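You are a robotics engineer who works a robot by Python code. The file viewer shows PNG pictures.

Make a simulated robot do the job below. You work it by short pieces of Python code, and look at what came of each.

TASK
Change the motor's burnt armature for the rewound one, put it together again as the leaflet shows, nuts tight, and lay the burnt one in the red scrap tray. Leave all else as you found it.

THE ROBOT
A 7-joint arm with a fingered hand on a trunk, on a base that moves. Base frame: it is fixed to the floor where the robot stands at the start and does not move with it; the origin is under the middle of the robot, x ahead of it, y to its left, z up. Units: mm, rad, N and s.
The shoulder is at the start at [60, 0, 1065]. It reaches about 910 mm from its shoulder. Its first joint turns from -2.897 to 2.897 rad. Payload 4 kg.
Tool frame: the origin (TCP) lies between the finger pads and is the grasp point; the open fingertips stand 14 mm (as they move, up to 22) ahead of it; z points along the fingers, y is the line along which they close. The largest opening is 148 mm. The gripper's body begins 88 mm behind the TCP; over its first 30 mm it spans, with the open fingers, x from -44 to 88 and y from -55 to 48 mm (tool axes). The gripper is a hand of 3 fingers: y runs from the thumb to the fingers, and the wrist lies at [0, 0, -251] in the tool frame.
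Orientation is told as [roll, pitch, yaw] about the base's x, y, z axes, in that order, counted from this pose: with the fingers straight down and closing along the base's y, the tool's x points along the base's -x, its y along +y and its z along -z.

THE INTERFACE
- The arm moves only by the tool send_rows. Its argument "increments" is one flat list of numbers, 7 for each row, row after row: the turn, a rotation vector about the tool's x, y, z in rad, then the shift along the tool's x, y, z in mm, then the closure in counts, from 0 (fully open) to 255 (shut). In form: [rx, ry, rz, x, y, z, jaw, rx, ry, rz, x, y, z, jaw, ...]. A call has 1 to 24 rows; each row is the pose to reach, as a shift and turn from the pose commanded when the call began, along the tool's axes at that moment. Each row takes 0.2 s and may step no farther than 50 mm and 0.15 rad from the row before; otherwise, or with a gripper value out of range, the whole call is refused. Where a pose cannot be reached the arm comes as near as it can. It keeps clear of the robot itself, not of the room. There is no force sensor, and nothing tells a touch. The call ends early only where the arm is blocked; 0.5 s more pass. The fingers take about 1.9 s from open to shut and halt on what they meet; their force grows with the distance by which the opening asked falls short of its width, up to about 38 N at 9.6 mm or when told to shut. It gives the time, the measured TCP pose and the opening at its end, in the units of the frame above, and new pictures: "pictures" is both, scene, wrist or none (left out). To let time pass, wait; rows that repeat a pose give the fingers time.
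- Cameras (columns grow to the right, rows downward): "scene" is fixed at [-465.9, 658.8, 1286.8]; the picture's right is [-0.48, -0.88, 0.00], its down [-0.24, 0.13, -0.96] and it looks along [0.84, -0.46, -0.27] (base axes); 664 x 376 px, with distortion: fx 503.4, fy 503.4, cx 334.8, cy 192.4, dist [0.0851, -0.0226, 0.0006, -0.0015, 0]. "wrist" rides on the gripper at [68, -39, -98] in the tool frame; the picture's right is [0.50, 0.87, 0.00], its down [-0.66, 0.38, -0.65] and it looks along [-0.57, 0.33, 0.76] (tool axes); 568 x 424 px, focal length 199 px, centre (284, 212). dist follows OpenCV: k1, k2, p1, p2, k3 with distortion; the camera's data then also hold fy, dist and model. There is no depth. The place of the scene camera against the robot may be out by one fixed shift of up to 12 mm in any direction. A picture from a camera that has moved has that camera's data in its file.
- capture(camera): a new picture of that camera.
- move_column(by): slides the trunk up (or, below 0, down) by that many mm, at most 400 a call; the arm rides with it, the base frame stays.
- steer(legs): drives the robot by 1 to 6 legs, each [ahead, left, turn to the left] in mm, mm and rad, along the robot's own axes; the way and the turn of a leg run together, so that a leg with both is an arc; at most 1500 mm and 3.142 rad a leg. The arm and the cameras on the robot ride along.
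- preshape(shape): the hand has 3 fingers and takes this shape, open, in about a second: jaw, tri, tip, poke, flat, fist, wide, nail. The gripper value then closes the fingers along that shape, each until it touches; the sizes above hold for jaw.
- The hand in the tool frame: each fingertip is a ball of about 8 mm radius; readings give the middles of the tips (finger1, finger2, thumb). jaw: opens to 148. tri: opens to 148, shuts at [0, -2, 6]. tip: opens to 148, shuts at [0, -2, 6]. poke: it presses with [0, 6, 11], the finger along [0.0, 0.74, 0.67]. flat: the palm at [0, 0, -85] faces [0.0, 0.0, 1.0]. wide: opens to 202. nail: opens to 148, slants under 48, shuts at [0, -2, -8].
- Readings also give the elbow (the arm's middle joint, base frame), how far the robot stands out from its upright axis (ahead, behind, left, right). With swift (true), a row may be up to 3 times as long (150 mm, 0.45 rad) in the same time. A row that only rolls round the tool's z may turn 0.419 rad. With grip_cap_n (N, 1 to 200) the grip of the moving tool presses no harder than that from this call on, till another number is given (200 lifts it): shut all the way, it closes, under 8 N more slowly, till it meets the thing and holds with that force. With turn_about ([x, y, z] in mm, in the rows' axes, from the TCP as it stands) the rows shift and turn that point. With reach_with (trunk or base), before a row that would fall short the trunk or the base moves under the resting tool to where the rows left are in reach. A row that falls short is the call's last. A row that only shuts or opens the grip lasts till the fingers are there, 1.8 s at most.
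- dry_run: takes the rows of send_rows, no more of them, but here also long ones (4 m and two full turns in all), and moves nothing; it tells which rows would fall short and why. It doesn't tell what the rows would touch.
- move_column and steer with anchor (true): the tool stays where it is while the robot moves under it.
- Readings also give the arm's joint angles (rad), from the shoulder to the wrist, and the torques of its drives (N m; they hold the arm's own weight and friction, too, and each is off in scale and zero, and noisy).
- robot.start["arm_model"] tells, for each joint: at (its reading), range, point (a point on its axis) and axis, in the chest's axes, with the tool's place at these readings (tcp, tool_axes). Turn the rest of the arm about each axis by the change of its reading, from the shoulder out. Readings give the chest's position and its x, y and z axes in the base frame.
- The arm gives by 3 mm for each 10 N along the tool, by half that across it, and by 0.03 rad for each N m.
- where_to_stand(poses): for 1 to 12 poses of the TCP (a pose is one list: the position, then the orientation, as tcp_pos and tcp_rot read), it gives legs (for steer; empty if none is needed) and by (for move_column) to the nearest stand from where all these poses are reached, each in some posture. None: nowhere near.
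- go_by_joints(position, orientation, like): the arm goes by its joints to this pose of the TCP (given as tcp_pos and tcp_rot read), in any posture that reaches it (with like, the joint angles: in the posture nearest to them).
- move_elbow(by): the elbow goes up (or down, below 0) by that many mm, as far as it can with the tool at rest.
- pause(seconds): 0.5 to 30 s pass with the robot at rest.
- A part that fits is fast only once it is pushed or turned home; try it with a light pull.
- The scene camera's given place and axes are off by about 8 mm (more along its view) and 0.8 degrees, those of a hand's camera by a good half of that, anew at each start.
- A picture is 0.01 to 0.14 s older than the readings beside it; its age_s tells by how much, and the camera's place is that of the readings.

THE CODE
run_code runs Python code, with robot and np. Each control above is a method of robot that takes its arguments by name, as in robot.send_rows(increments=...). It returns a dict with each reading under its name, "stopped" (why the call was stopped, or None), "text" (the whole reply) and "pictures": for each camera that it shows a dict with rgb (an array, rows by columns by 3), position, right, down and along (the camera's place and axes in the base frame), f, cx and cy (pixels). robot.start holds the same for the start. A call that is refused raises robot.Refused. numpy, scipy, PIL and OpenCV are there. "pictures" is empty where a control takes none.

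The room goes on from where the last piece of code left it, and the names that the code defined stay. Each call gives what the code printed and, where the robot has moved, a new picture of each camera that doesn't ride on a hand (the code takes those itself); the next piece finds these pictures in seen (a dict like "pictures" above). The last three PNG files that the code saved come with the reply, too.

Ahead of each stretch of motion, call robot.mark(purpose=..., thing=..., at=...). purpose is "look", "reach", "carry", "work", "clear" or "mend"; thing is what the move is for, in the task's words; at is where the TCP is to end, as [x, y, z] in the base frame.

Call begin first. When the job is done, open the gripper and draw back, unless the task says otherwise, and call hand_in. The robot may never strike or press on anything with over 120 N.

Request:
begin()

```text
The code runs in /workdir/runs/start0.
clock: 0.0
tcp_pos: [361.5, -162.0, 1112.7]
tcp_rot: [0.0, -0.002, 0.0]
grip_width: 147.9
shape: jaw
fingertips: [[71.1, 40.8, 6.6], [-71.0, 40.9, 5.9], [-0.1, -81.5, 5.7]]
joint angles: [0.117, -0.056, -0.36, 1.857, -0.021, 1.337, -2.042]
joint torques: [0.24, -7.47, 0.3, -5.49, -0.06, -0.01, 0.02]
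elbow: [74.7, -15.7, 1401.6]
trunk travel left (down, up): [-500.0, 90.0]
robot x, y, heading: [2.4, 1.6, 0.004]
stands out: [444.0, 285.0, 336.0, 261.0]
chest position: [0.8, -0.8, 1065.4]
chest axes: [[1.0, 0.0, 0.0], [0.0, 1.0, 0.0], [0.0, 0.0, 1.0]]
at 0 s; pictures: scene
```

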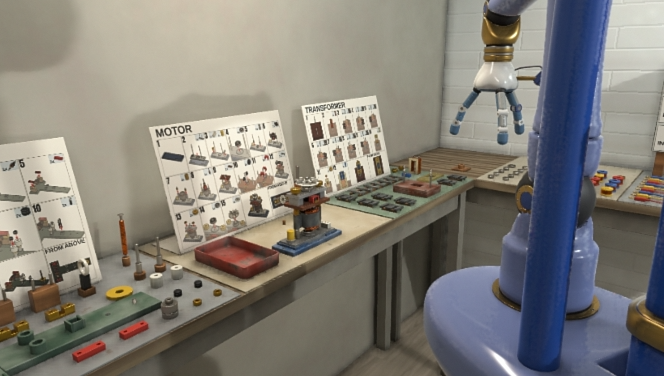

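```python
import cv2, json
from PIL import Image
s=robot.start
for k,v in s.items():
    if k not in('pictures','text'): print(k,v)
for k,p in s['pictures'].items():
    print(k,{a:b for a,b in p.items() if a!='rgb'})
im=s['pictures']['scene']['rgb']
Image.fromarray(im).crop((130,90,400,300)).resize((1350,1050),Image.BICUBIC).save('a.png')
r=robot.capture(camera='wrist')
print(r['text'])
p=r['pictures']['wrist'];print({a:b for a,b in p.items() if a!='rgb'})
Image.fromarray(p['rgb']).save('w.png')
```

```text
stopped None
clock 0.0
tcp_pos [361.5, -162.0, 1112.7]
tcp_rot [0.0, -0.002, 0.0]
grip_width 147.9
shape jaw
fingertips [[71.1, 40.8, 6.6], [-71.0, 40.9, 5.9], [-0.1, -81.5, 5.7]]
joint angles [0.117, -0.056, -0.36, 1.857, -0.021, 1.337, -2.042]
joint torques [0.24, -7.47, 0.3, -5.49, -0.06, -0.01, 0.02]
elbow [74.7, -15.7, 1401.6]
trunk travel left (down, up) [-500.0, 90.0]
robot x, y, heading [2.4, 1.6, 0.004]
stands out [444.0, 285.0, 336.0, 261.0]
chest position [0.8, -0.8, 1065.4]
chest axes [[1.0, 0.0, 0.0], [0.0, 1.0, 0.0], [0.0, 0.0, 1.0]]
arm_model {'at': [0.11624, -0.05585, -0.35989, 1.85686, -0.02007, 1.33692, -2.04204], 'range': [[-2.86234, 2.86234], [-1.46608, 2.05949], [-2.56563, 2.56563], [0.03491, 2.56563], [-2.86234, 2.86234], [-2.00713, 2.00713], [-3.00197, 3.00197]], 'point': [[60.0, 0.0, -161.7], [60.0, 0.0, 0.2], [54.4, 0.6, 101.0], [73.7, -14.6, 338.2], [170.6, -64.8, 349.7], [361.3, -161.8, 298.8], [361.3, -161.8, 228.8]], 'axis': [[0.0, 0.0, -1.0], [0.116, 0.9933, 0.0], [-0.0554, 0.0064, 0.9984], [0.4578, 0.8888, 0.0197], [0.8669, -0.4414, -0.2316], [0.4538, 0.8911, 0.0001], [0.0002, 0.0, -1.0]], 'slides': [False, False, False, False, False, False, False], 'tcp': [361.3, -161.8, 48.1], 'tool_axes': [[-1.0, -0.0002, -0.0002], [-0.0002, 1.0, 0.0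], [0.0002, 0.0, -1.0]]}
scene {'position': array([-465.9,  658.8, 1286.8]), 'right': array([-0.4781, -0.8783,  0.    ]), 'down': array([-0.2404,  0.1308, -0.9618]), 'along': array([ 0.8448, -0.4599, -0.2737]), 'f': 503.4, 'cx': 334.8, 'cy': 192.4, 'fy': 503.4, 'dist': array([ 0.0851, -0.0226,  0.0006, -0.0015,  0.    ]), 'model': 'radial', 'age_s': 0.117}
wrist {'position': array([ 293.8, -200.3, 1210.2]), 'right': array([-5.014e-01,  8.652e-01,  5.000e-04]), 'down': array([0.6547, 0.379 , 0.654 ]), 'along': array([ 0.5656,  0.3282, -0.7565]), 'f': 198.8, 'cx': 284.0, 'cy': 212.0, 'age_s': 0.105}
taken
{'position': array([ 293.8, -200.3, 1210.2]), 'right': array([-5.014e-01,  8.652e-01,  5.000e-04]), 'down': array([0.6547, 0.379 , 0.654 ]), 'along': array([ 0.5656,  0.3282, -0.7565]), 'f': 198.8, 'cx': 284.0, 'cy': 212.0, 'age_s': 0.105}
at 0 s; pictures: a.png, w.png
```

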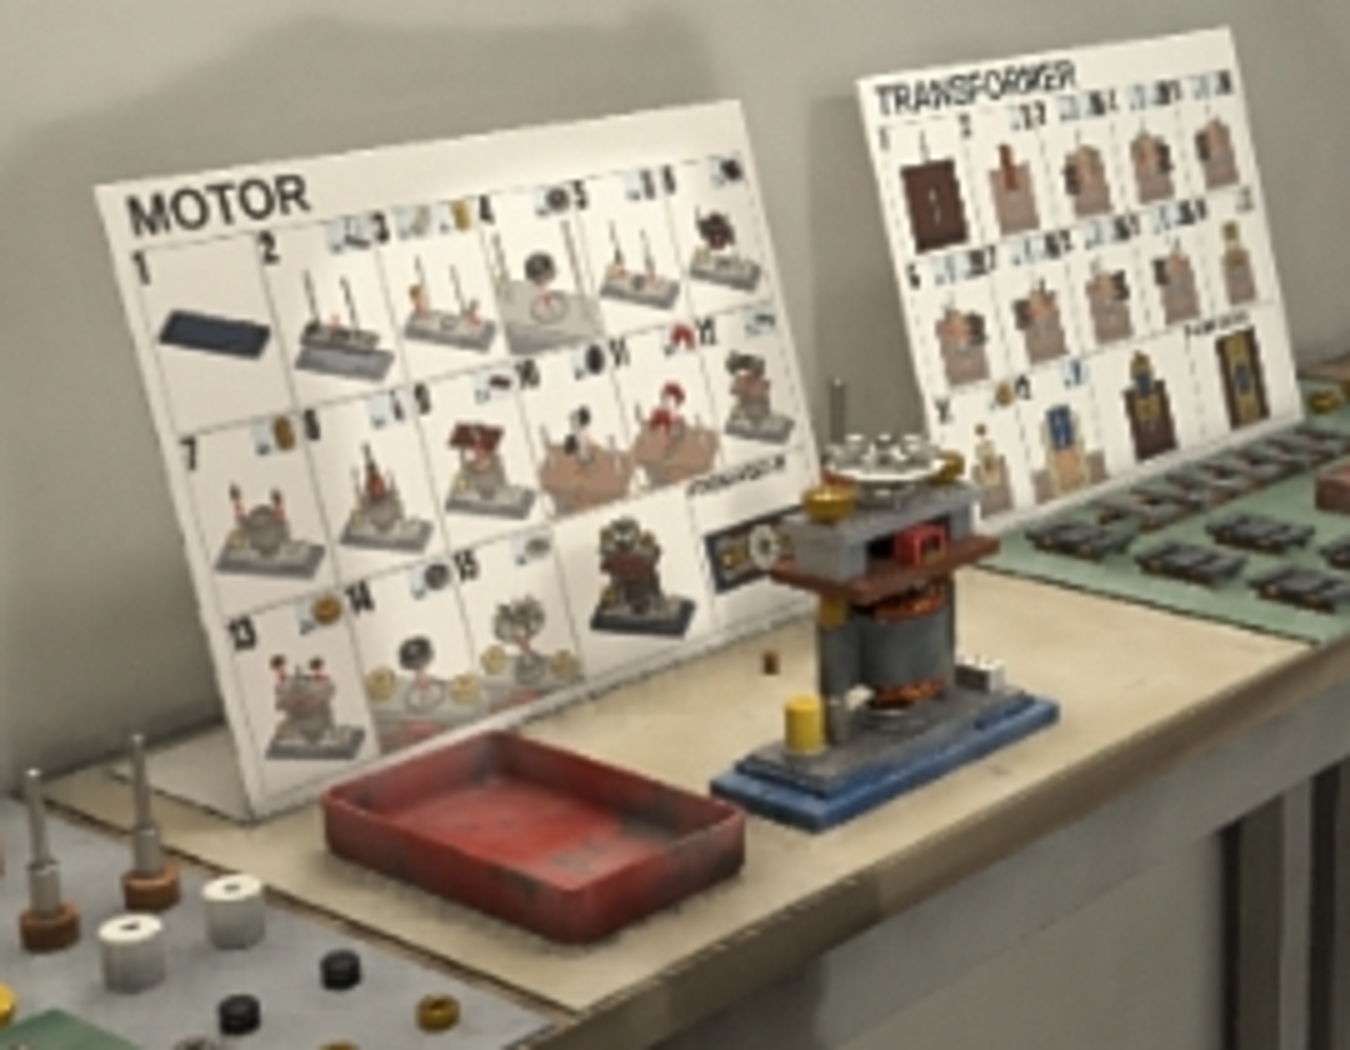

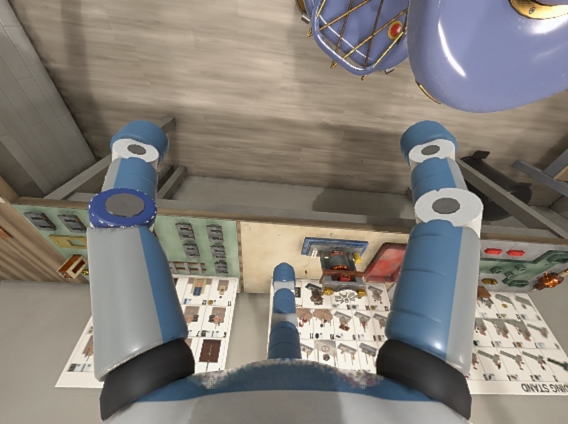

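```python
from scipy.spatial.transform import Rotation as Rot
W0=p; S0=s['pictures']['scene']
def ray(P,u,v):
    if 'dist' in P and P.get('dist') is not None:
        K=np.array([[P['f'],0,P['cx']],[0,P.get('fy',P['f']),P['cy']],[0,0,1]])
        x,y=cv2.undistortPoints(np.array([[[u,v]]],float),K,np.array(P['dist'],float))[0,0]
    else:
        x=(u-P['cx'])/P['f'];y=(v-P['cy'])/P['f']
    d=np.array(P['right'])*x+np.array(P['down'])*y+np.array(P['along'])
    return np.array(P['position'],float),d/np.linalg.norm(d)
def proj(P,X):
    d=np.array(X,float)-P['position']
    x=d@P['right'];y=d@P['down'];z=d@P['along']
    x=x/z;y=y/z
    if 'dist' in P and P.get('dist') is not None:
        k1,k2,p1,p2,k3=P['dist'];r2=x*x+y*y;q=1+k1*r2+k2*r2*r2+k3*r2**3
        x,y=x*q+2*p1*x*y+p2*(r2+2*x*x),y*q+p1*(r2+2*y*y)+2*p2*x*y
    return np.array([x*P['f']+P['cx'],y*P['f']+P['cy']]).T
def onz(P,u,v,z):
    o,d=ray(P,u,v);return o+d*(z-o[2])/d[2]
def tri(*obs):
    A=np.zeros((3,3));b=np.zeros(3);R=[]
    for P,u,v in obs:
        o,d=ray(P,u,v);M=np.eye(3)-np.outer(d,d);A+=M;b+=M@o;R.append((o,M))
    X=np.linalg.solve(A,b)
    return X,[round(float(np.linalg.norm(M@(X-o))),1) for o,M in R]
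def crop(P,box,sc,name,grid=0):
    from PIL import ImageDraw
    im=Image.fromarray(P['rgb'] if isinstance(P,dict) else P).crop(box)
    im=im.resize((int(im.width*sc),int(im.height*sc)),Image.BICUBIC)
    if grid:
        d=ImageDraw.Draw(im)
        for x in range((box[0]//grid+1)*grid,box[2],grid):
            X=(x+.5-box[0])*sc;d.line([(X,0),(X,8)],fill=(0,255,0));d.text((X+2,8),str(x),fill=(0,255,0))
            for y in range((box[1]//grid+1)*grid,box[3],grid):
                Y=(y+.5-box[1])*sc;d.ellipse([X-1,Y-1,X+1,Y+1],fill=(0,255,0))
        for y in range((box[1]//grid+1)*grid,box[3],grid):
            Y=(y+.5-box[1])*sc;d.line([(0,Y),(8,Y)],fill=(0,255,0));d.text((10,Y-5),str(y),fill=(0,255,0))
    im.save(name)
np.set_printoptions(precision=2,suppress=True,linewidth=150)
crop(W0,(230,200,430,380),6,'a.png',10)
crop(S0,(255,155,375,275),9,'b.png',10)
Image.fromarray(S0['rgb']).resize((1660,940),Image.BICUBIC).save('c.png')
```

```text
at 0 s; pictures: a.png, b.png, c.png
```

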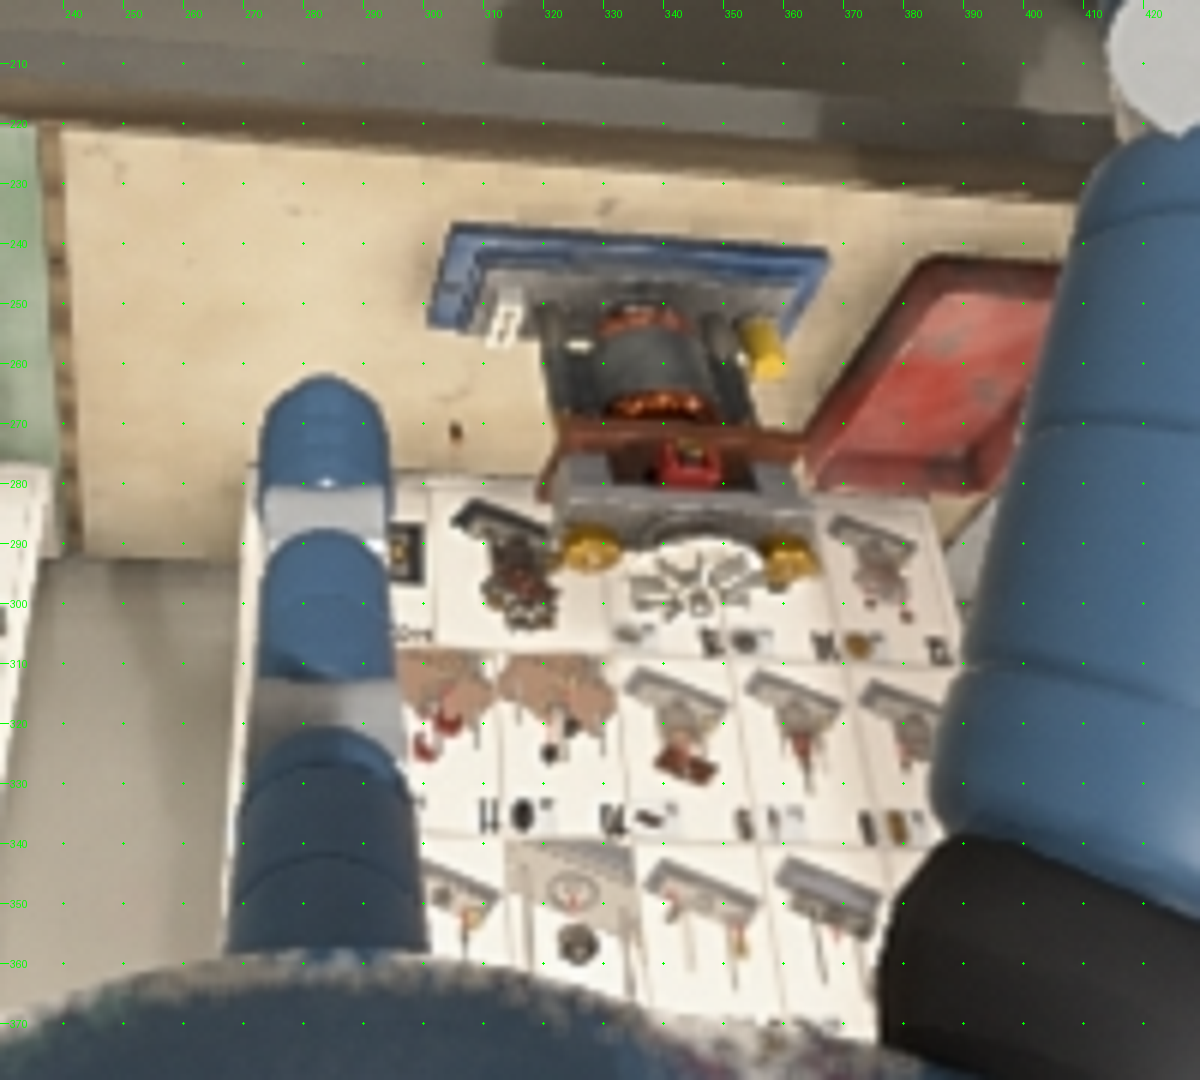

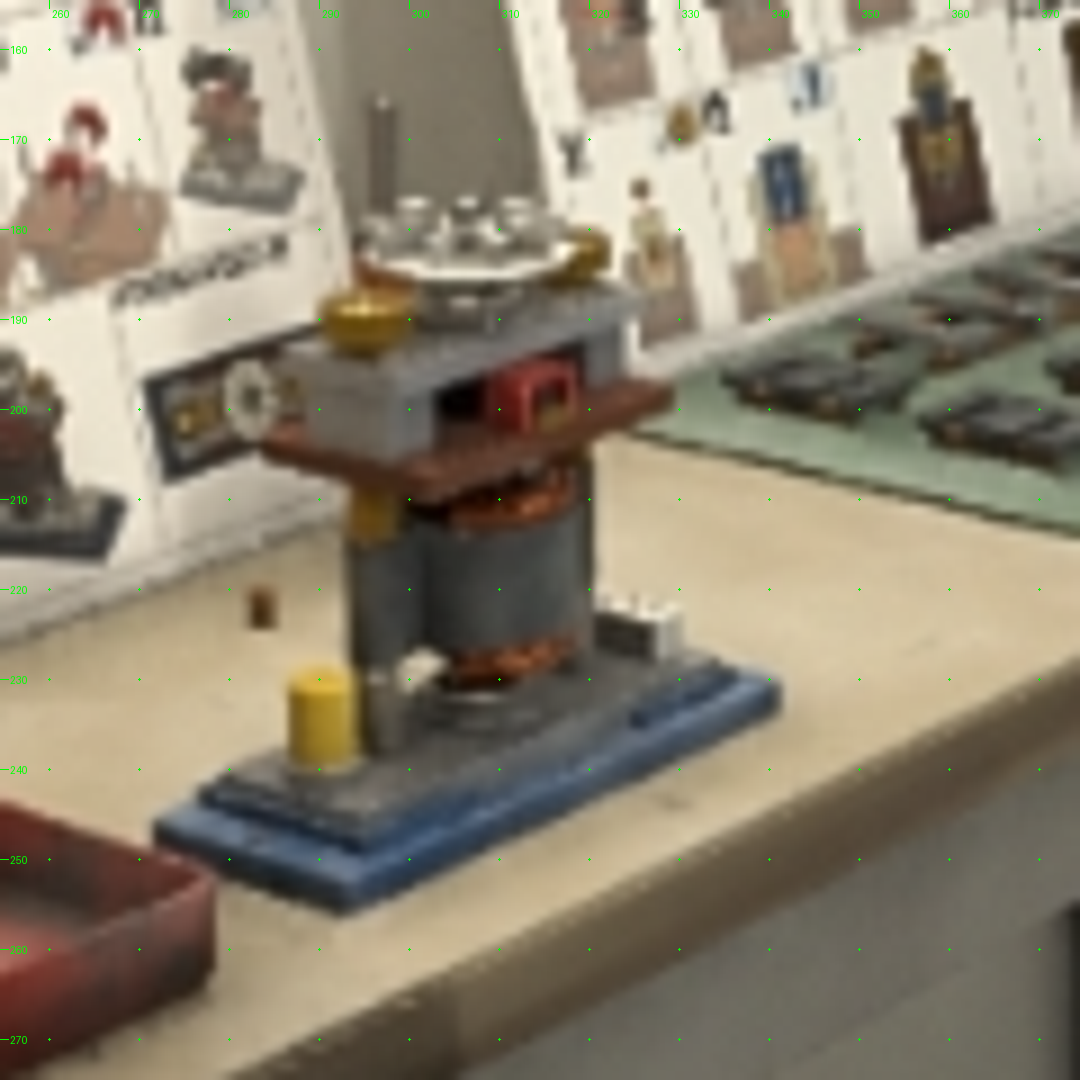

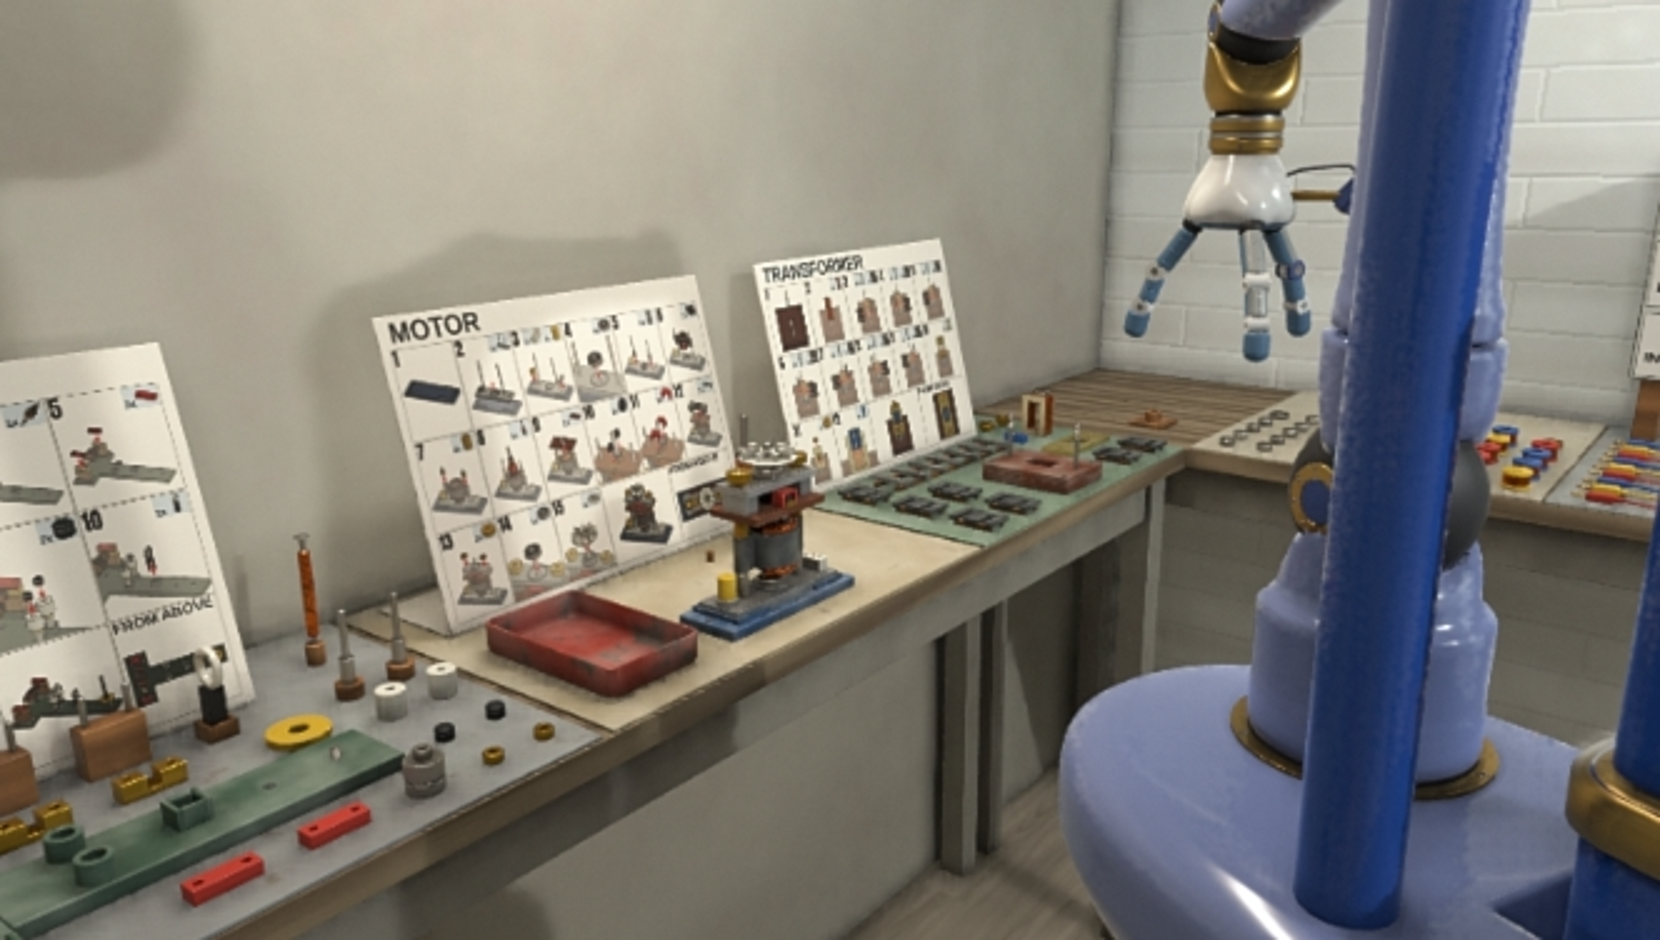

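```python
pts={'blue near-left top':((293,252),(367,242)),'blue near-right':((341,230.5),(305,238)),'yellow top':((290.3,230),(357.7,261)),'nutL':((295.5,188.5),(361,293.5)),'nutR':((318.5,181.5),(328,291.5)),'small':((283.5,222),(305.3,271.5)),'fan':((306.5,178),(346.5,300)),'red':((315,195.5),(344.5,279))}
for k,(a,b) in pts.items(): print(k,*tri((S0,*a),(W0,*b)))
```

```text
blue near-left top [549.18 221.23 832.96] [5.4, 5.4]
blue near-right [618.77  54.77 835.99] [7.2, 7.2]
yellow top [590.79 209.43 874.01] [7.1, 7.1]
nutL [597.12 189.16 972.2 ] [5.5, 5.5]
nutR [627.26 112.79 973.19] [5.8, 5.8]
small [763.37 154.36 831.2 ] [5.9, 5.9]
fan [613.16 152.16 990.07] [5.6, 5.6]
red [592.89 140.4  949.64] [6.2, 6.2]
at 0 s; pictures: none, as the robot has not moved
```

```python
import time
zt=822
for k,(u,v) in {'leaf BL':(180.5,254),'edge1':(245,293),'edge2':(392,219),'tray front':(246,278),'tray left':(196,261),'tray right':(278.5,264),'blue BL':(292.5,256),'blue BR':(341,234),'blue backL':(272,248.5),'mat backL':(138,248),'mat backR':(325,203)}.items(): print(k,onz(S0,u,v,zt))
for k,(u,v) in {'edge':(240,220.5),'edge2':(405,233),'matback':(243,292),'leafBR':(271,277),'leafBL':(385,283),'small':(305.3,270)}.items(): print('W',k,onz(W0,u,v,zt))
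# body outline at assumed heights
for z in (800,850,900):
    print(z,[onz(S0,u,v,z).round() for u,v in [(427,292),(445,274),(490,266),(432,315)]],[onz(W0,u,v,z).round() for u,v in [(410,30),(415,75),(450,107),(500,110)]])
for z in (200,300): print(z,[onz(W0,u,v,z).round() for u,v in [(310,30),(335,62),(365,77),(400,65)]])
print(robot.where_to_stand(poses=[[612,150,1150,0,0,0],[612,150,900,0,0,0],[760,110,1100,0,0,0],[760,110,850,0,0,0],[560,330,850,0,0,0],[760,0,830,0,0,0]])['text'])
Image.fromarray(W0['rgb']).rotate(180).resize((1420,1060),Image.BICUBIC).save('a.png')
```

```text
leaf BL [678.55 447.21 822.  ]
edge1 [416.25 380.28 822.  ]
edge2 [ 648.37 -132.98  822.  ]
tray front [480.11 356.44 822.  ]
tray left [620.08 425.84 822.  ]
tray right [513.49 269.43 822.  ]
blue BL [539.88 223.54 822.  ]
blue BR [612.18  53.43 822.  ]
blue backL [605.88 248.25 822.  ]
mat backL [766.07 526.89 822.  ]
mat backR [876.63 -37.02 822.  ]
W edge [ 669.17 -118.83  822.  ]
W edge2 [480.   305.26 822.  ]
W matback [1027.42   37.52  822.  ]
W leafBR [874.96  82.64 822.  ]
W leafBL [698.35 470.46 822.  ]
W small [776.19 164.45 822.  ]
800 [array([281.,  34., 800.]), array([331., -57., 800.]), array([ 316., -177.,  800.]), array([203.,  85., 800.])] [array([187., -40., 800.]), array([220.,  16., 800.]), array([220., 116., 800.]), array([175., 203., 800.])]
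850 [array([204.,  98., 850.]), array([249.,  17., 850.]), array([236., -92., 850.]), array([134., 144., 850.])] [array([200., -60., 850.]), array([229., -10., 850.]), array([229.,  78., 850.]), array([190., 154., 850.])]
900 [array([128., 162., 900.]), array([167.,  90., 900.]), array([156.,  -6., 900.]), array([ 65., 203., 900.])] [array([213., -79., 900.]), array([238., -37., 900.]), array([238.,  39., 900.]), array([204., 105., 900.])]
200 [array([ 220., -130.,  200.]), array([248.,  13., 200.]), array([224., 156., 200.]), array([122., 250., 200.])]
300 [array([ 227., -137.,  300.]), array([252.,  -8., 300.]), array([231., 121., 300.]), array([139., 206., 300.])]
legs: [[300.0, 0.0, 0.0]]
by: 0.0
at 0 s; pictures: scene, a.png
```

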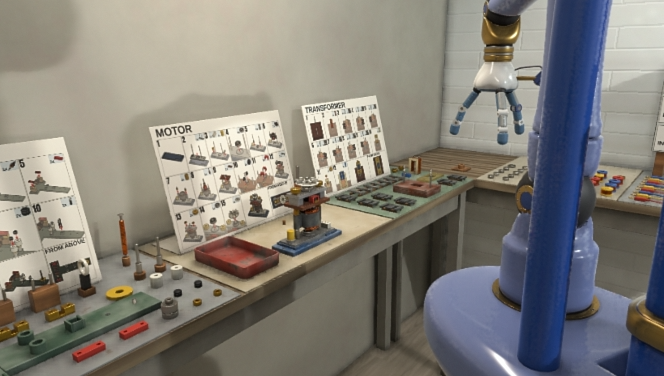

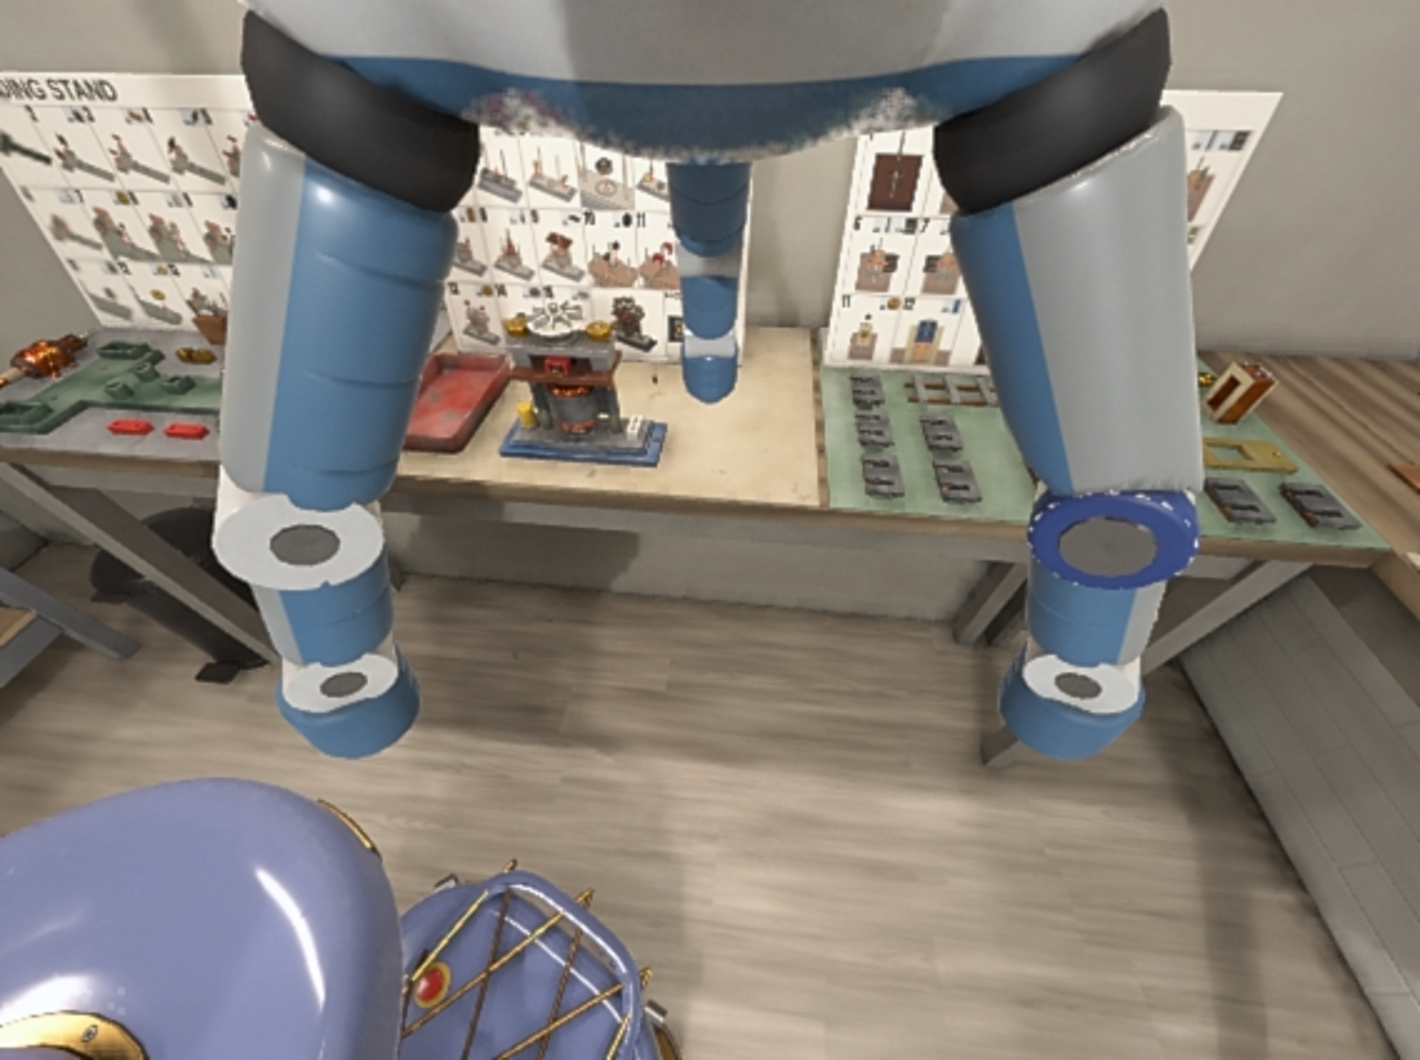

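```python
R0=np.diag([-1.,1,-1])
def Rm(rpy): return Rot.from_euler('xyz',rpy).as_matrix()@R0
def rpy_of(R): return Rot.from_matrix(R@R0.T).as_euler('xyz')
class St: pass
st=St(); st.jaw=0; st.last=s; PICS=[]
def sync(r=None):
    r=r or st.last; st.p=np.array(r['tcp_pos'],float); st.R=Rm(r['tcp_rot'])
def show(r):
    print('t',r['clock'],'pos',r['tcp_pos'],'rot',r['tcp_rot'],'w',r['grip_width'],'stop',r['stopped']);print('  tips',r['fingertips'],'q',r['joint angles']);print('  tq',r['joint torques'],'chest',r['chest position'])
def keep(r):
    st.last=r
    if 'wrist' in r['pictures']:
        P=dict(r['pictures']['wrist']);P['tp']=np.array(r['tcp_pos']);P['tR']=Rm(r['tcp_rot']);P['tips']=np.array(r['fingertips']);PICS.append(P);print('  pic',len(PICS)-1)
def snap():
    r=robot.capture(camera='wrist');P=dict(r['pictures']['wrist']);l=st.last
    P['tp']=np.array(l['tcp_pos']);P['tR']=Rm(l['tcp_rot']);P['tips']=np.array(l['fingertips']);PICS.append(P);print('  pic',len(PICS)-1);return P
W0=dict(W0);W0['tp']=np.array(s['tcp_pos']);W0['tR']=Rm(s['tcp_rot']);W0['tips']=np.array(s['fingertips']);PICS.append(W0)
def full(P,name,sc=2.5,flip=False):
    im=Image.fromarray(P['rgb'])
    if flip: im=im.rotate(180)
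    im.resize((int(im.width*sc),int(im.height*sc)),Image.BICUBIC).save(name)
robot.mark(purpose='reach',thing='motor',at=[531,-162,1113])
r=robot.steer(legs=[[170,0,0]]);print(r['text']);keep(r);sync()
P=snap();full(P,'a.png',flip=True)
```

```text
clock: 1.8
tcp_pos: [530.3, -160.7, 1112.7]
tcp_rot: [0.0, -0.004, 0.0]
grip_width: 147.9
shape: jaw
fingertips: [[71.1, 40.8, 6.6], [-71.0, 40.9, 5.9], [-0.1, -81.5, 5.7]]
joint angles: [0.117, -0.056, -0.36, 1.857, -0.021, 1.337, -2.042]
joint torques: [0.24, -7.05, 0.26, -5.29, 0.01, -0.14, -0.01]
elbow: [248.4, -14.9, 1402.2]
trunk travel left (down, up): [-500.0, 90.0]
robot x, y, heading: [170.7, -2.1, 0.001]
stands out: [443.0, 304.0, 336.0, 262.0]
chest position: [168.8, -1.2, 1064.3]
chest axes: [[1.0, 0.0, 0.0009], [0.0, 1.0, 0.0], [-0.0009, 0.0, 1.0]]
  pic 1
at 2 s; pictures: scene, a.png
```

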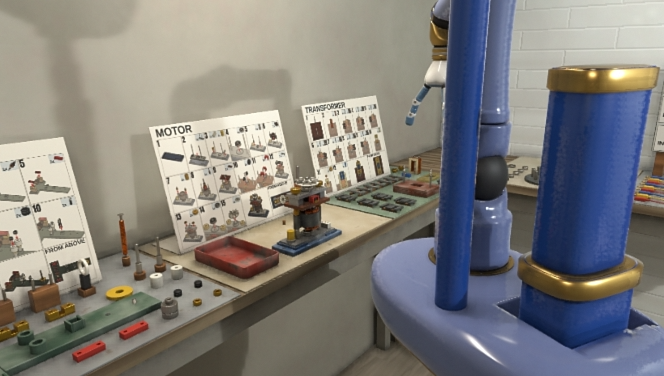

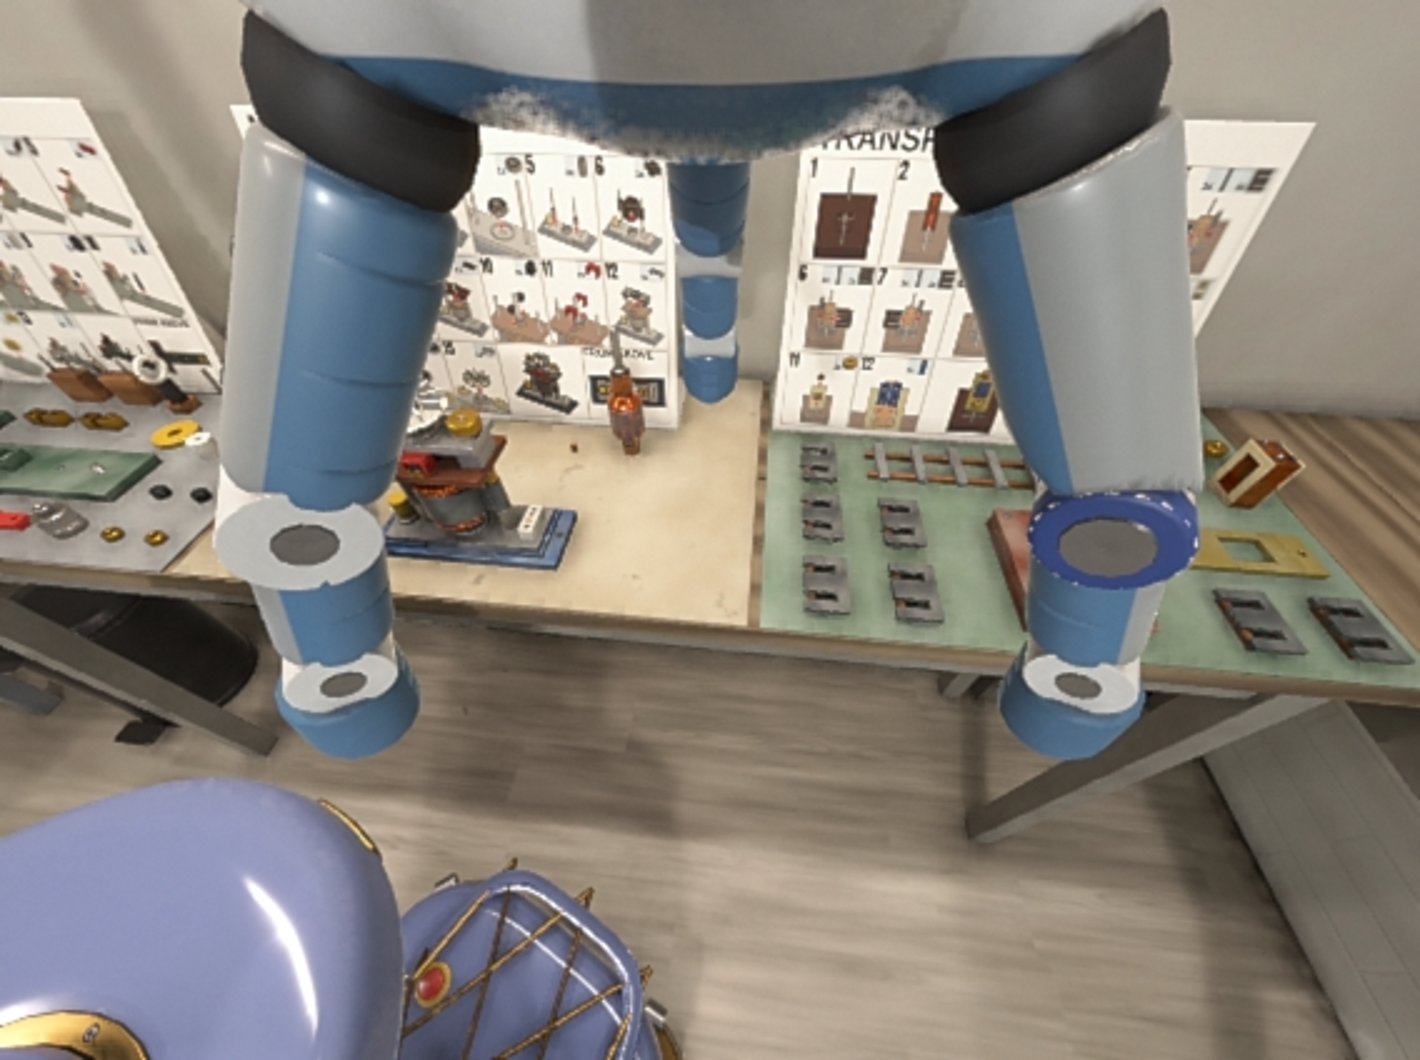

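```python
from scipy.spatial.transform import Slerp
def Y(yaw): return Rm([0,0,yaw])
def rows_for(wps,step=40,rstep=0.13):
    # wps: list of (pos,R or None,jaw or None[,step])
    out=[];p0,Ra,j0=st.p.copy(),st.R.copy(),st.jaw
    for w in wps:
        p1=np.array(w[0],float) if w[0] is not None else p0; Rb=Ra if len(w)<2 or w[1] is None else w[1]; j1=j0 if len(w)<3 or w[2] is None else w[2]
        sp=w[3] if len(w)>3 else step
        rv=Rot.from_matrix(Ra.T@Rb).as_rotvec();a=np.linalg.norm(rv);d=np.linalg.norm(p1-p0)
        rs=0.4 if (d<1e-6 and np.linalg.norm(rv[:2])<1e-6) else rstep
        n=max(1,int(np.ceil(d/sp-1e-6)),int(np.ceil(a/rs-1e-6)))
        for i in range(1,n+1):
            f=i/n;out.append((p0+(p1-p0)*f,Ra@Rot.from_rotvec(rv*f).as_matrix(),j0+(j1-j0)*f))
        p0,Ra,j0=p1,Rb,j1
    return out
def inc_of(rows):
    inc=[]
    for p,R,j in rows:
        inc+=list(Rot.from_matrix(st.R.T@R).as_rotvec())+list(st.R.T@(p-st.p))+[float(round(j))]
    return [float(x) for x in inc]
def send(rows,pic='wrist',quiet=False,**kw):
    for i in range(0,len(rows),24):
        ch=rows[i:i+24];lastc=i+24>=len(rows)
        a=dict(increments=inc_of(ch),**kw)
        if lastc and pic: a['pictures']=pic
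        r=robot.send_rows(**a)
        st.p,st.R,st.jaw=ch[-1][0].copy(),ch[-1][1].copy(),round(ch[-1][2])
        keep(r)
        if r['stopped']:
            print('STOPPED',r['text']);sync(r);return r
    if not quiet: show(r);print('  cmd',st.p,rpy_of(st.R).round(3),'err',np.array(r['tcp_pos'])-st.p)
    return r
def go(*wps,pic='wrist',step=40,rstep=0.13,quiet=False,**kw): return send(rows_for(wps,step,rstep),pic,quiet,**kw)
def dry(*wps):
    print(robot.dry_run(increments=inc_of(rows_for(wps,1000,1.5)))['text'])
st.R=Y(0)@Rot.from_rotvec([0,0,0]).as_matrix(); 
print(tri((PICS[1],567-632/2.5,423-452/2.5),(S0,297,209)))
print(tri((PICS[1],567-615/2.5,423-333/2.5),(S0,297,166)))
robot.mark(purpose='look',thing='leaflet and motor',at=[690,90,1060])
r=go(([690,90,1060],Y(-0.1),0))
full(PICS[-1],'a.png',flip=True)
```

```text
(array([798.94,  91.6 , 840.77]), [3.7, 3.7])
(array([800.74,  92.2 , 974.11]), [4.0, 4.0])
  pic 2
t 4.0 pos [689.8, 88.2, 1061.8] rot [0.003, 0.004, -0.097] w 147.9 stop None
  tips [[71.1, 40.8, 6.6], [-71.0, 40.9, 5.9], [-0.1, -81.5, 5.7]] q [-0.23, 0.349, -0.056, 1.511, 0.021, 1.285, -1.302]
  tq [0.56, -15.2, 0.14, -5.16, 0.06, -0.01, -0.03] chest [171.0, -1.1, 1064.7]
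  cmd [ 690.   90. 1060.] [ 0.   0.  -0.1] err [-0.2 -1.8  1.8]
at 4 s; pictures: scene, a.png
```

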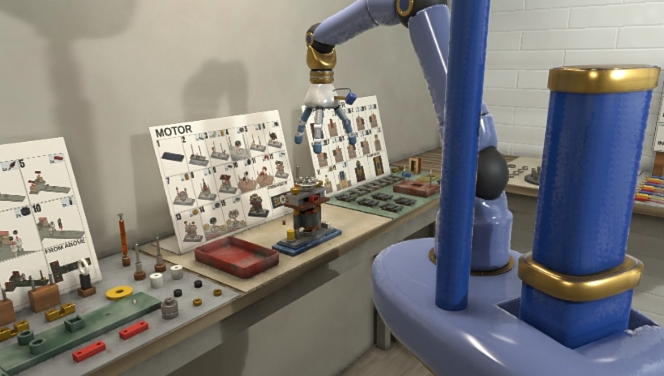

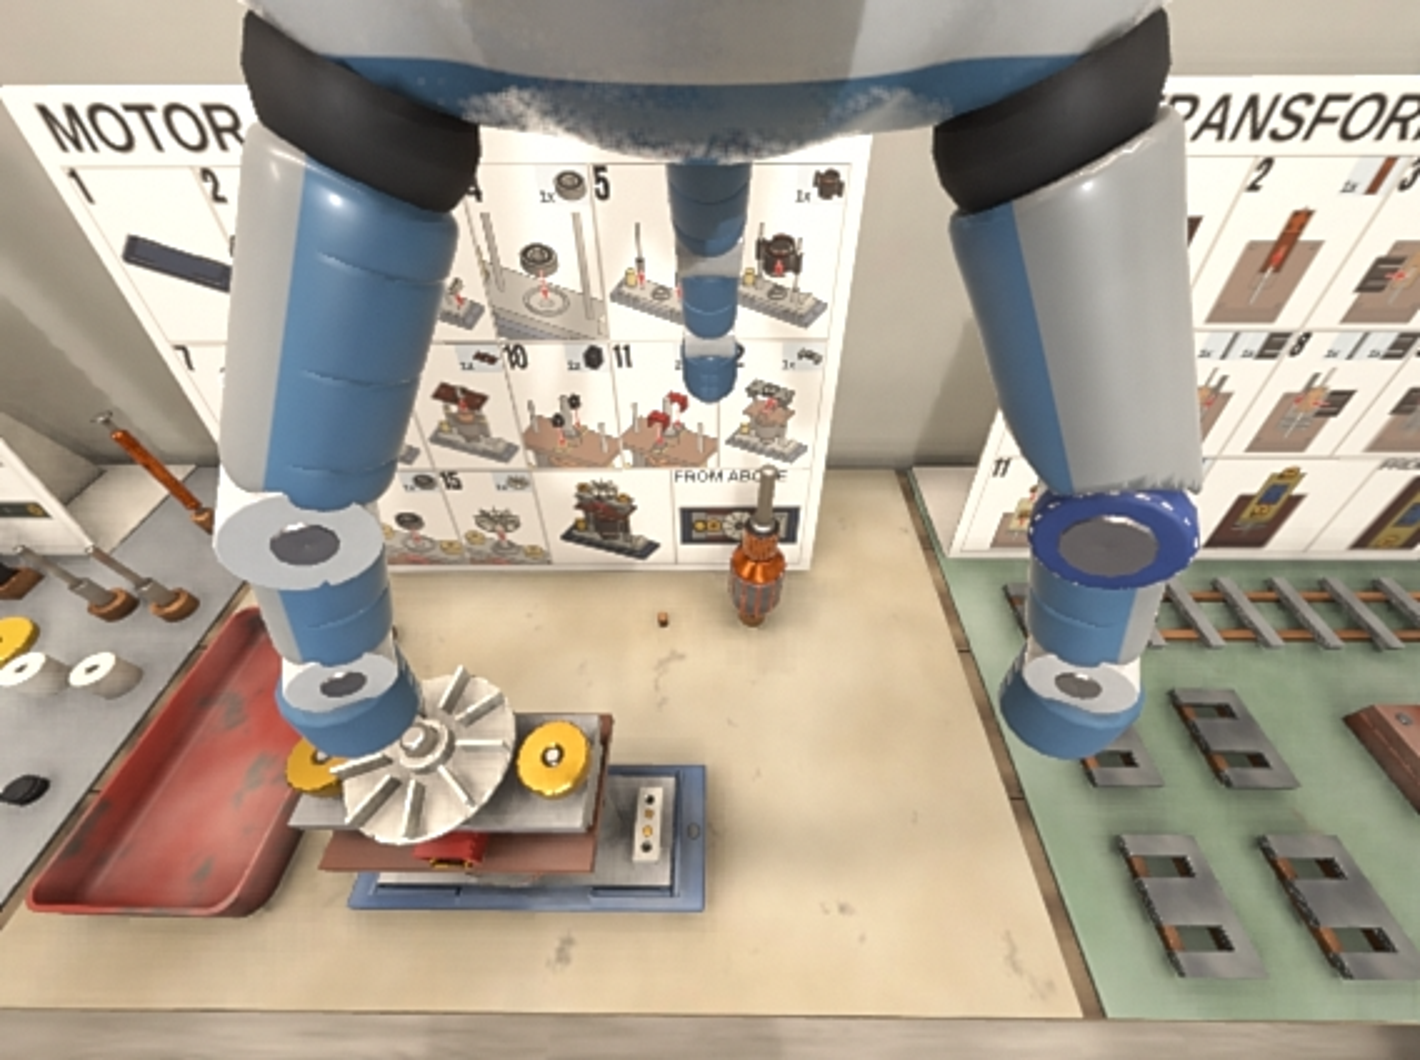

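```python
def fcrop(P,box,sc,name,grid=0):
    # box in ORIGINAL pixel coords; shown rotated by 180, labels in original coords
    from PIL import ImageDraw
    im=Image.fromarray(P['rgb']).crop(box)
    im=im.resize((int(im.width*sc),int(im.height*sc)),Image.LANCZOS).rotate(180)
    if grid:
        d=ImageDraw.Draw(im)
        for x in range((box[0]//grid+1)*grid,box[2],grid):
            X=im.width-(x+.5-box[0])*sc;d.line([(X,0),(X,8)],fill=(0,255,0));d.text((X+2,8),str(x),fill=(0,160,0))
            for y in range((box[1]//grid+1)*grid,box[3],grid):
                Yy=im.height-(y+.5-box[1])*sc;d.ellipse([X-1,Yy-1,X+1,Yy+1],fill=(0,255,0))
        for y in range((box[1]//grid+1)*grid,box[3],grid):
            Yy=im.height-(y+.5-box[1])*sc;d.line([(0,Yy),(8,Yy)],fill=(0,255,0));d.text((10,Yy-5),str(y),fill=(0,160,0))
    im.save(name)
P=PICS[2]
fcrop(P,(225,160,415,295),8,'a.png')
fcrop(P,(275,50,465,170),8,'b.png',10)
```

```text
at 4 s; pictures: a.png, b.png
```

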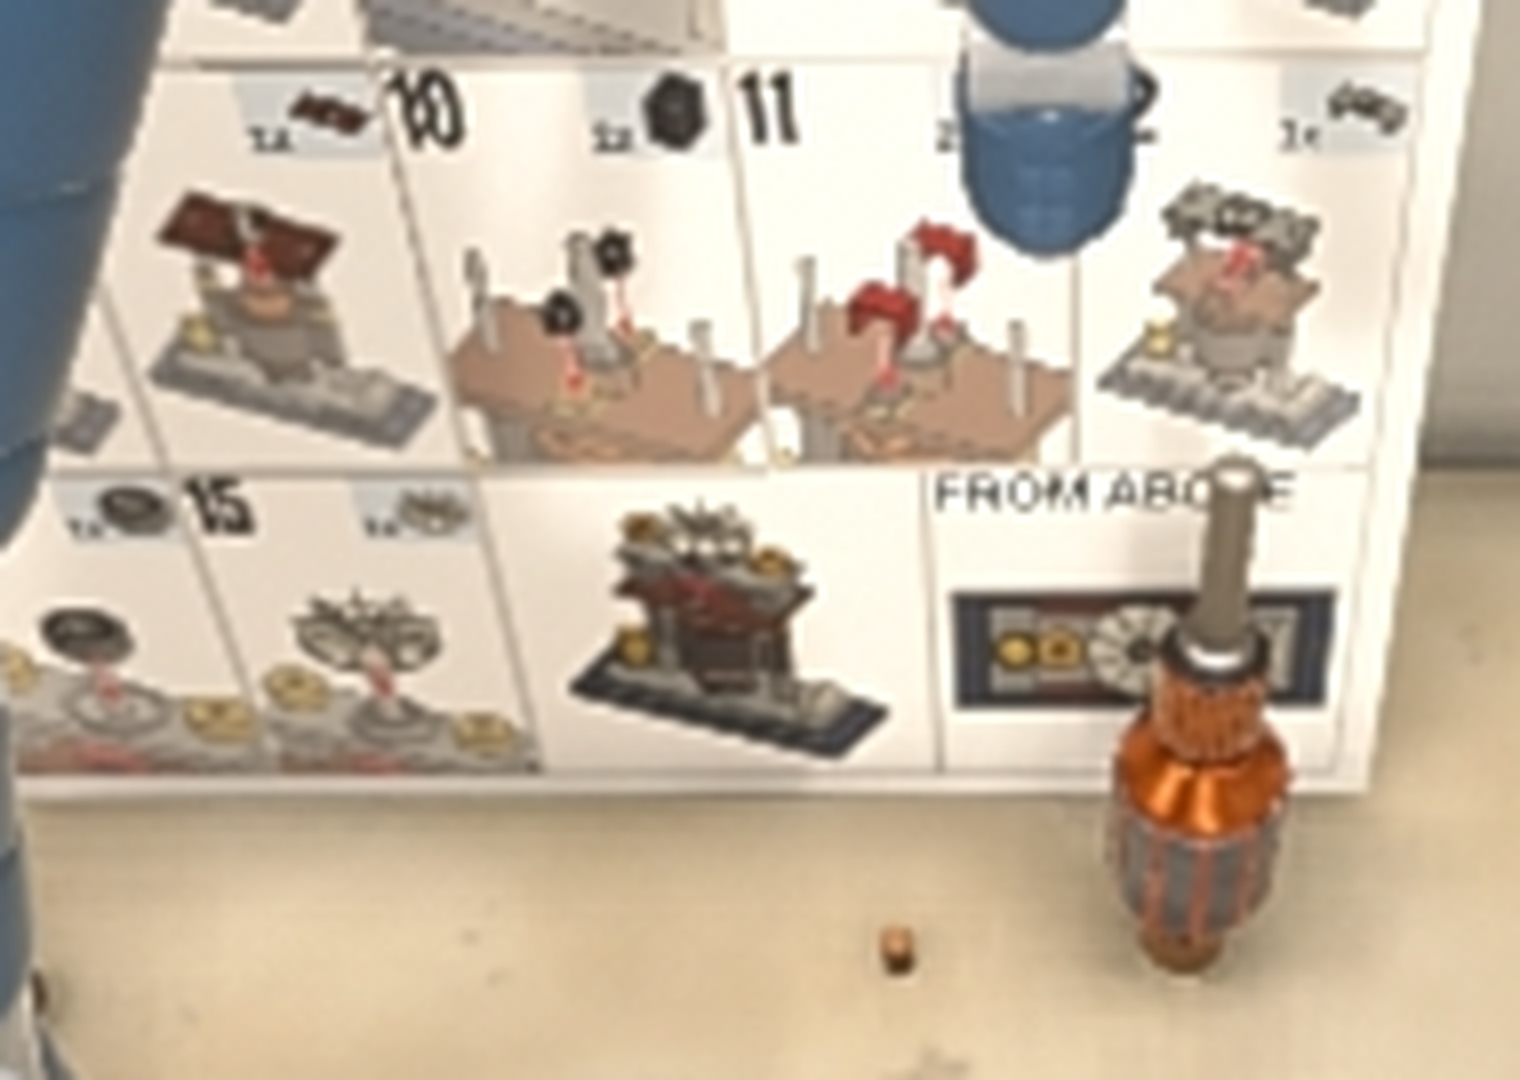

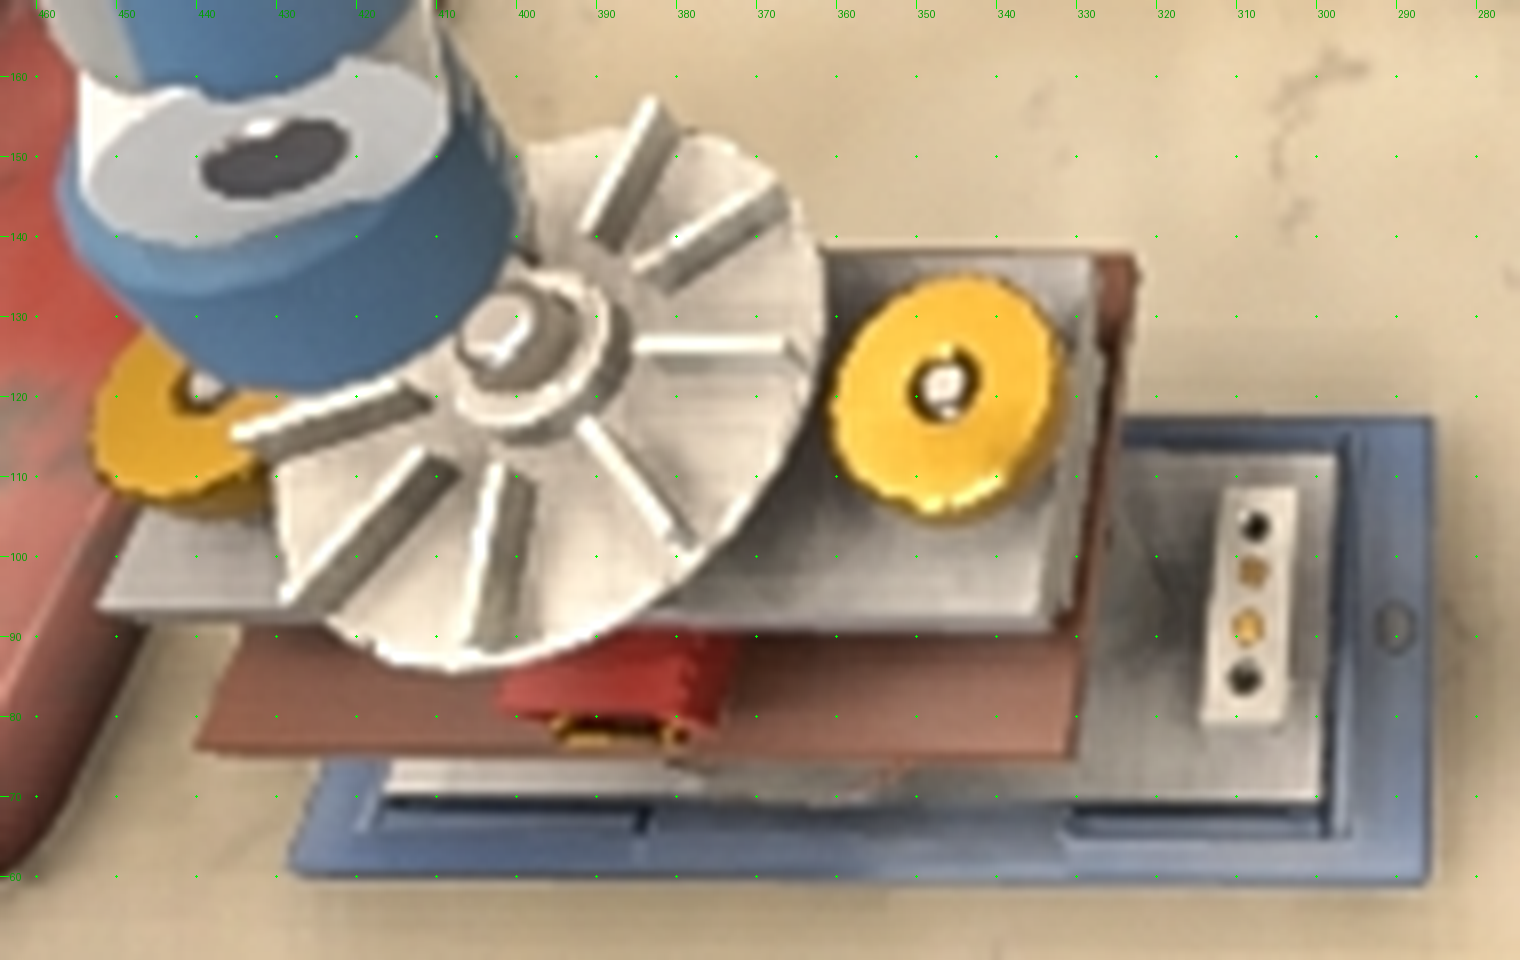

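```python
print(tri((PICS[2],403,128),(PICS[0],346.5,300.5)))
print(tri((PICS[2],346.5,121.5),(PICS[1],567-462/2.5,423-420/2.5)))
robot.mark(purpose='reach',thing='fan',at=[618,155,1035])
r=go(([618,155,1035],Y(-0.1),80))
full(PICS[-1],'a.png',flip=True)
fcrop(PICS[-1],(190,90,380,230),8,'b.png',10)
```

```text
(array([630.06, 169.92, 986.6 ]), [0.4, 0.4])
(array([648.11, 133.02, 963.84]), [0.4, 0.4])
  pic 3
t 5.3 pos [618.2, 152.3, 1034.9] rot [-0.001, 0.001, -0.099] w 92.2 stop None
  tips [[39.8, 23.6, 5.8], [-39.9, 23.2, 5.7], [-0.1, -56.4, 6.5]] q [-0.368, 0.216, 0.009, 1.782, -0.003, 1.143, -1.094]
  tq [-0.12, -12.8, 0.18, -5.32, -0.1, -0.03, 0.04] chest [171.0, -1.0, 1064.7]
  cmd [ 618.  155. 1035.] [ 0.   0.  -0.1] err [ 0.2 -2.7 -0.1]
at 5 s; pictures: scene, a.png, b.png
```

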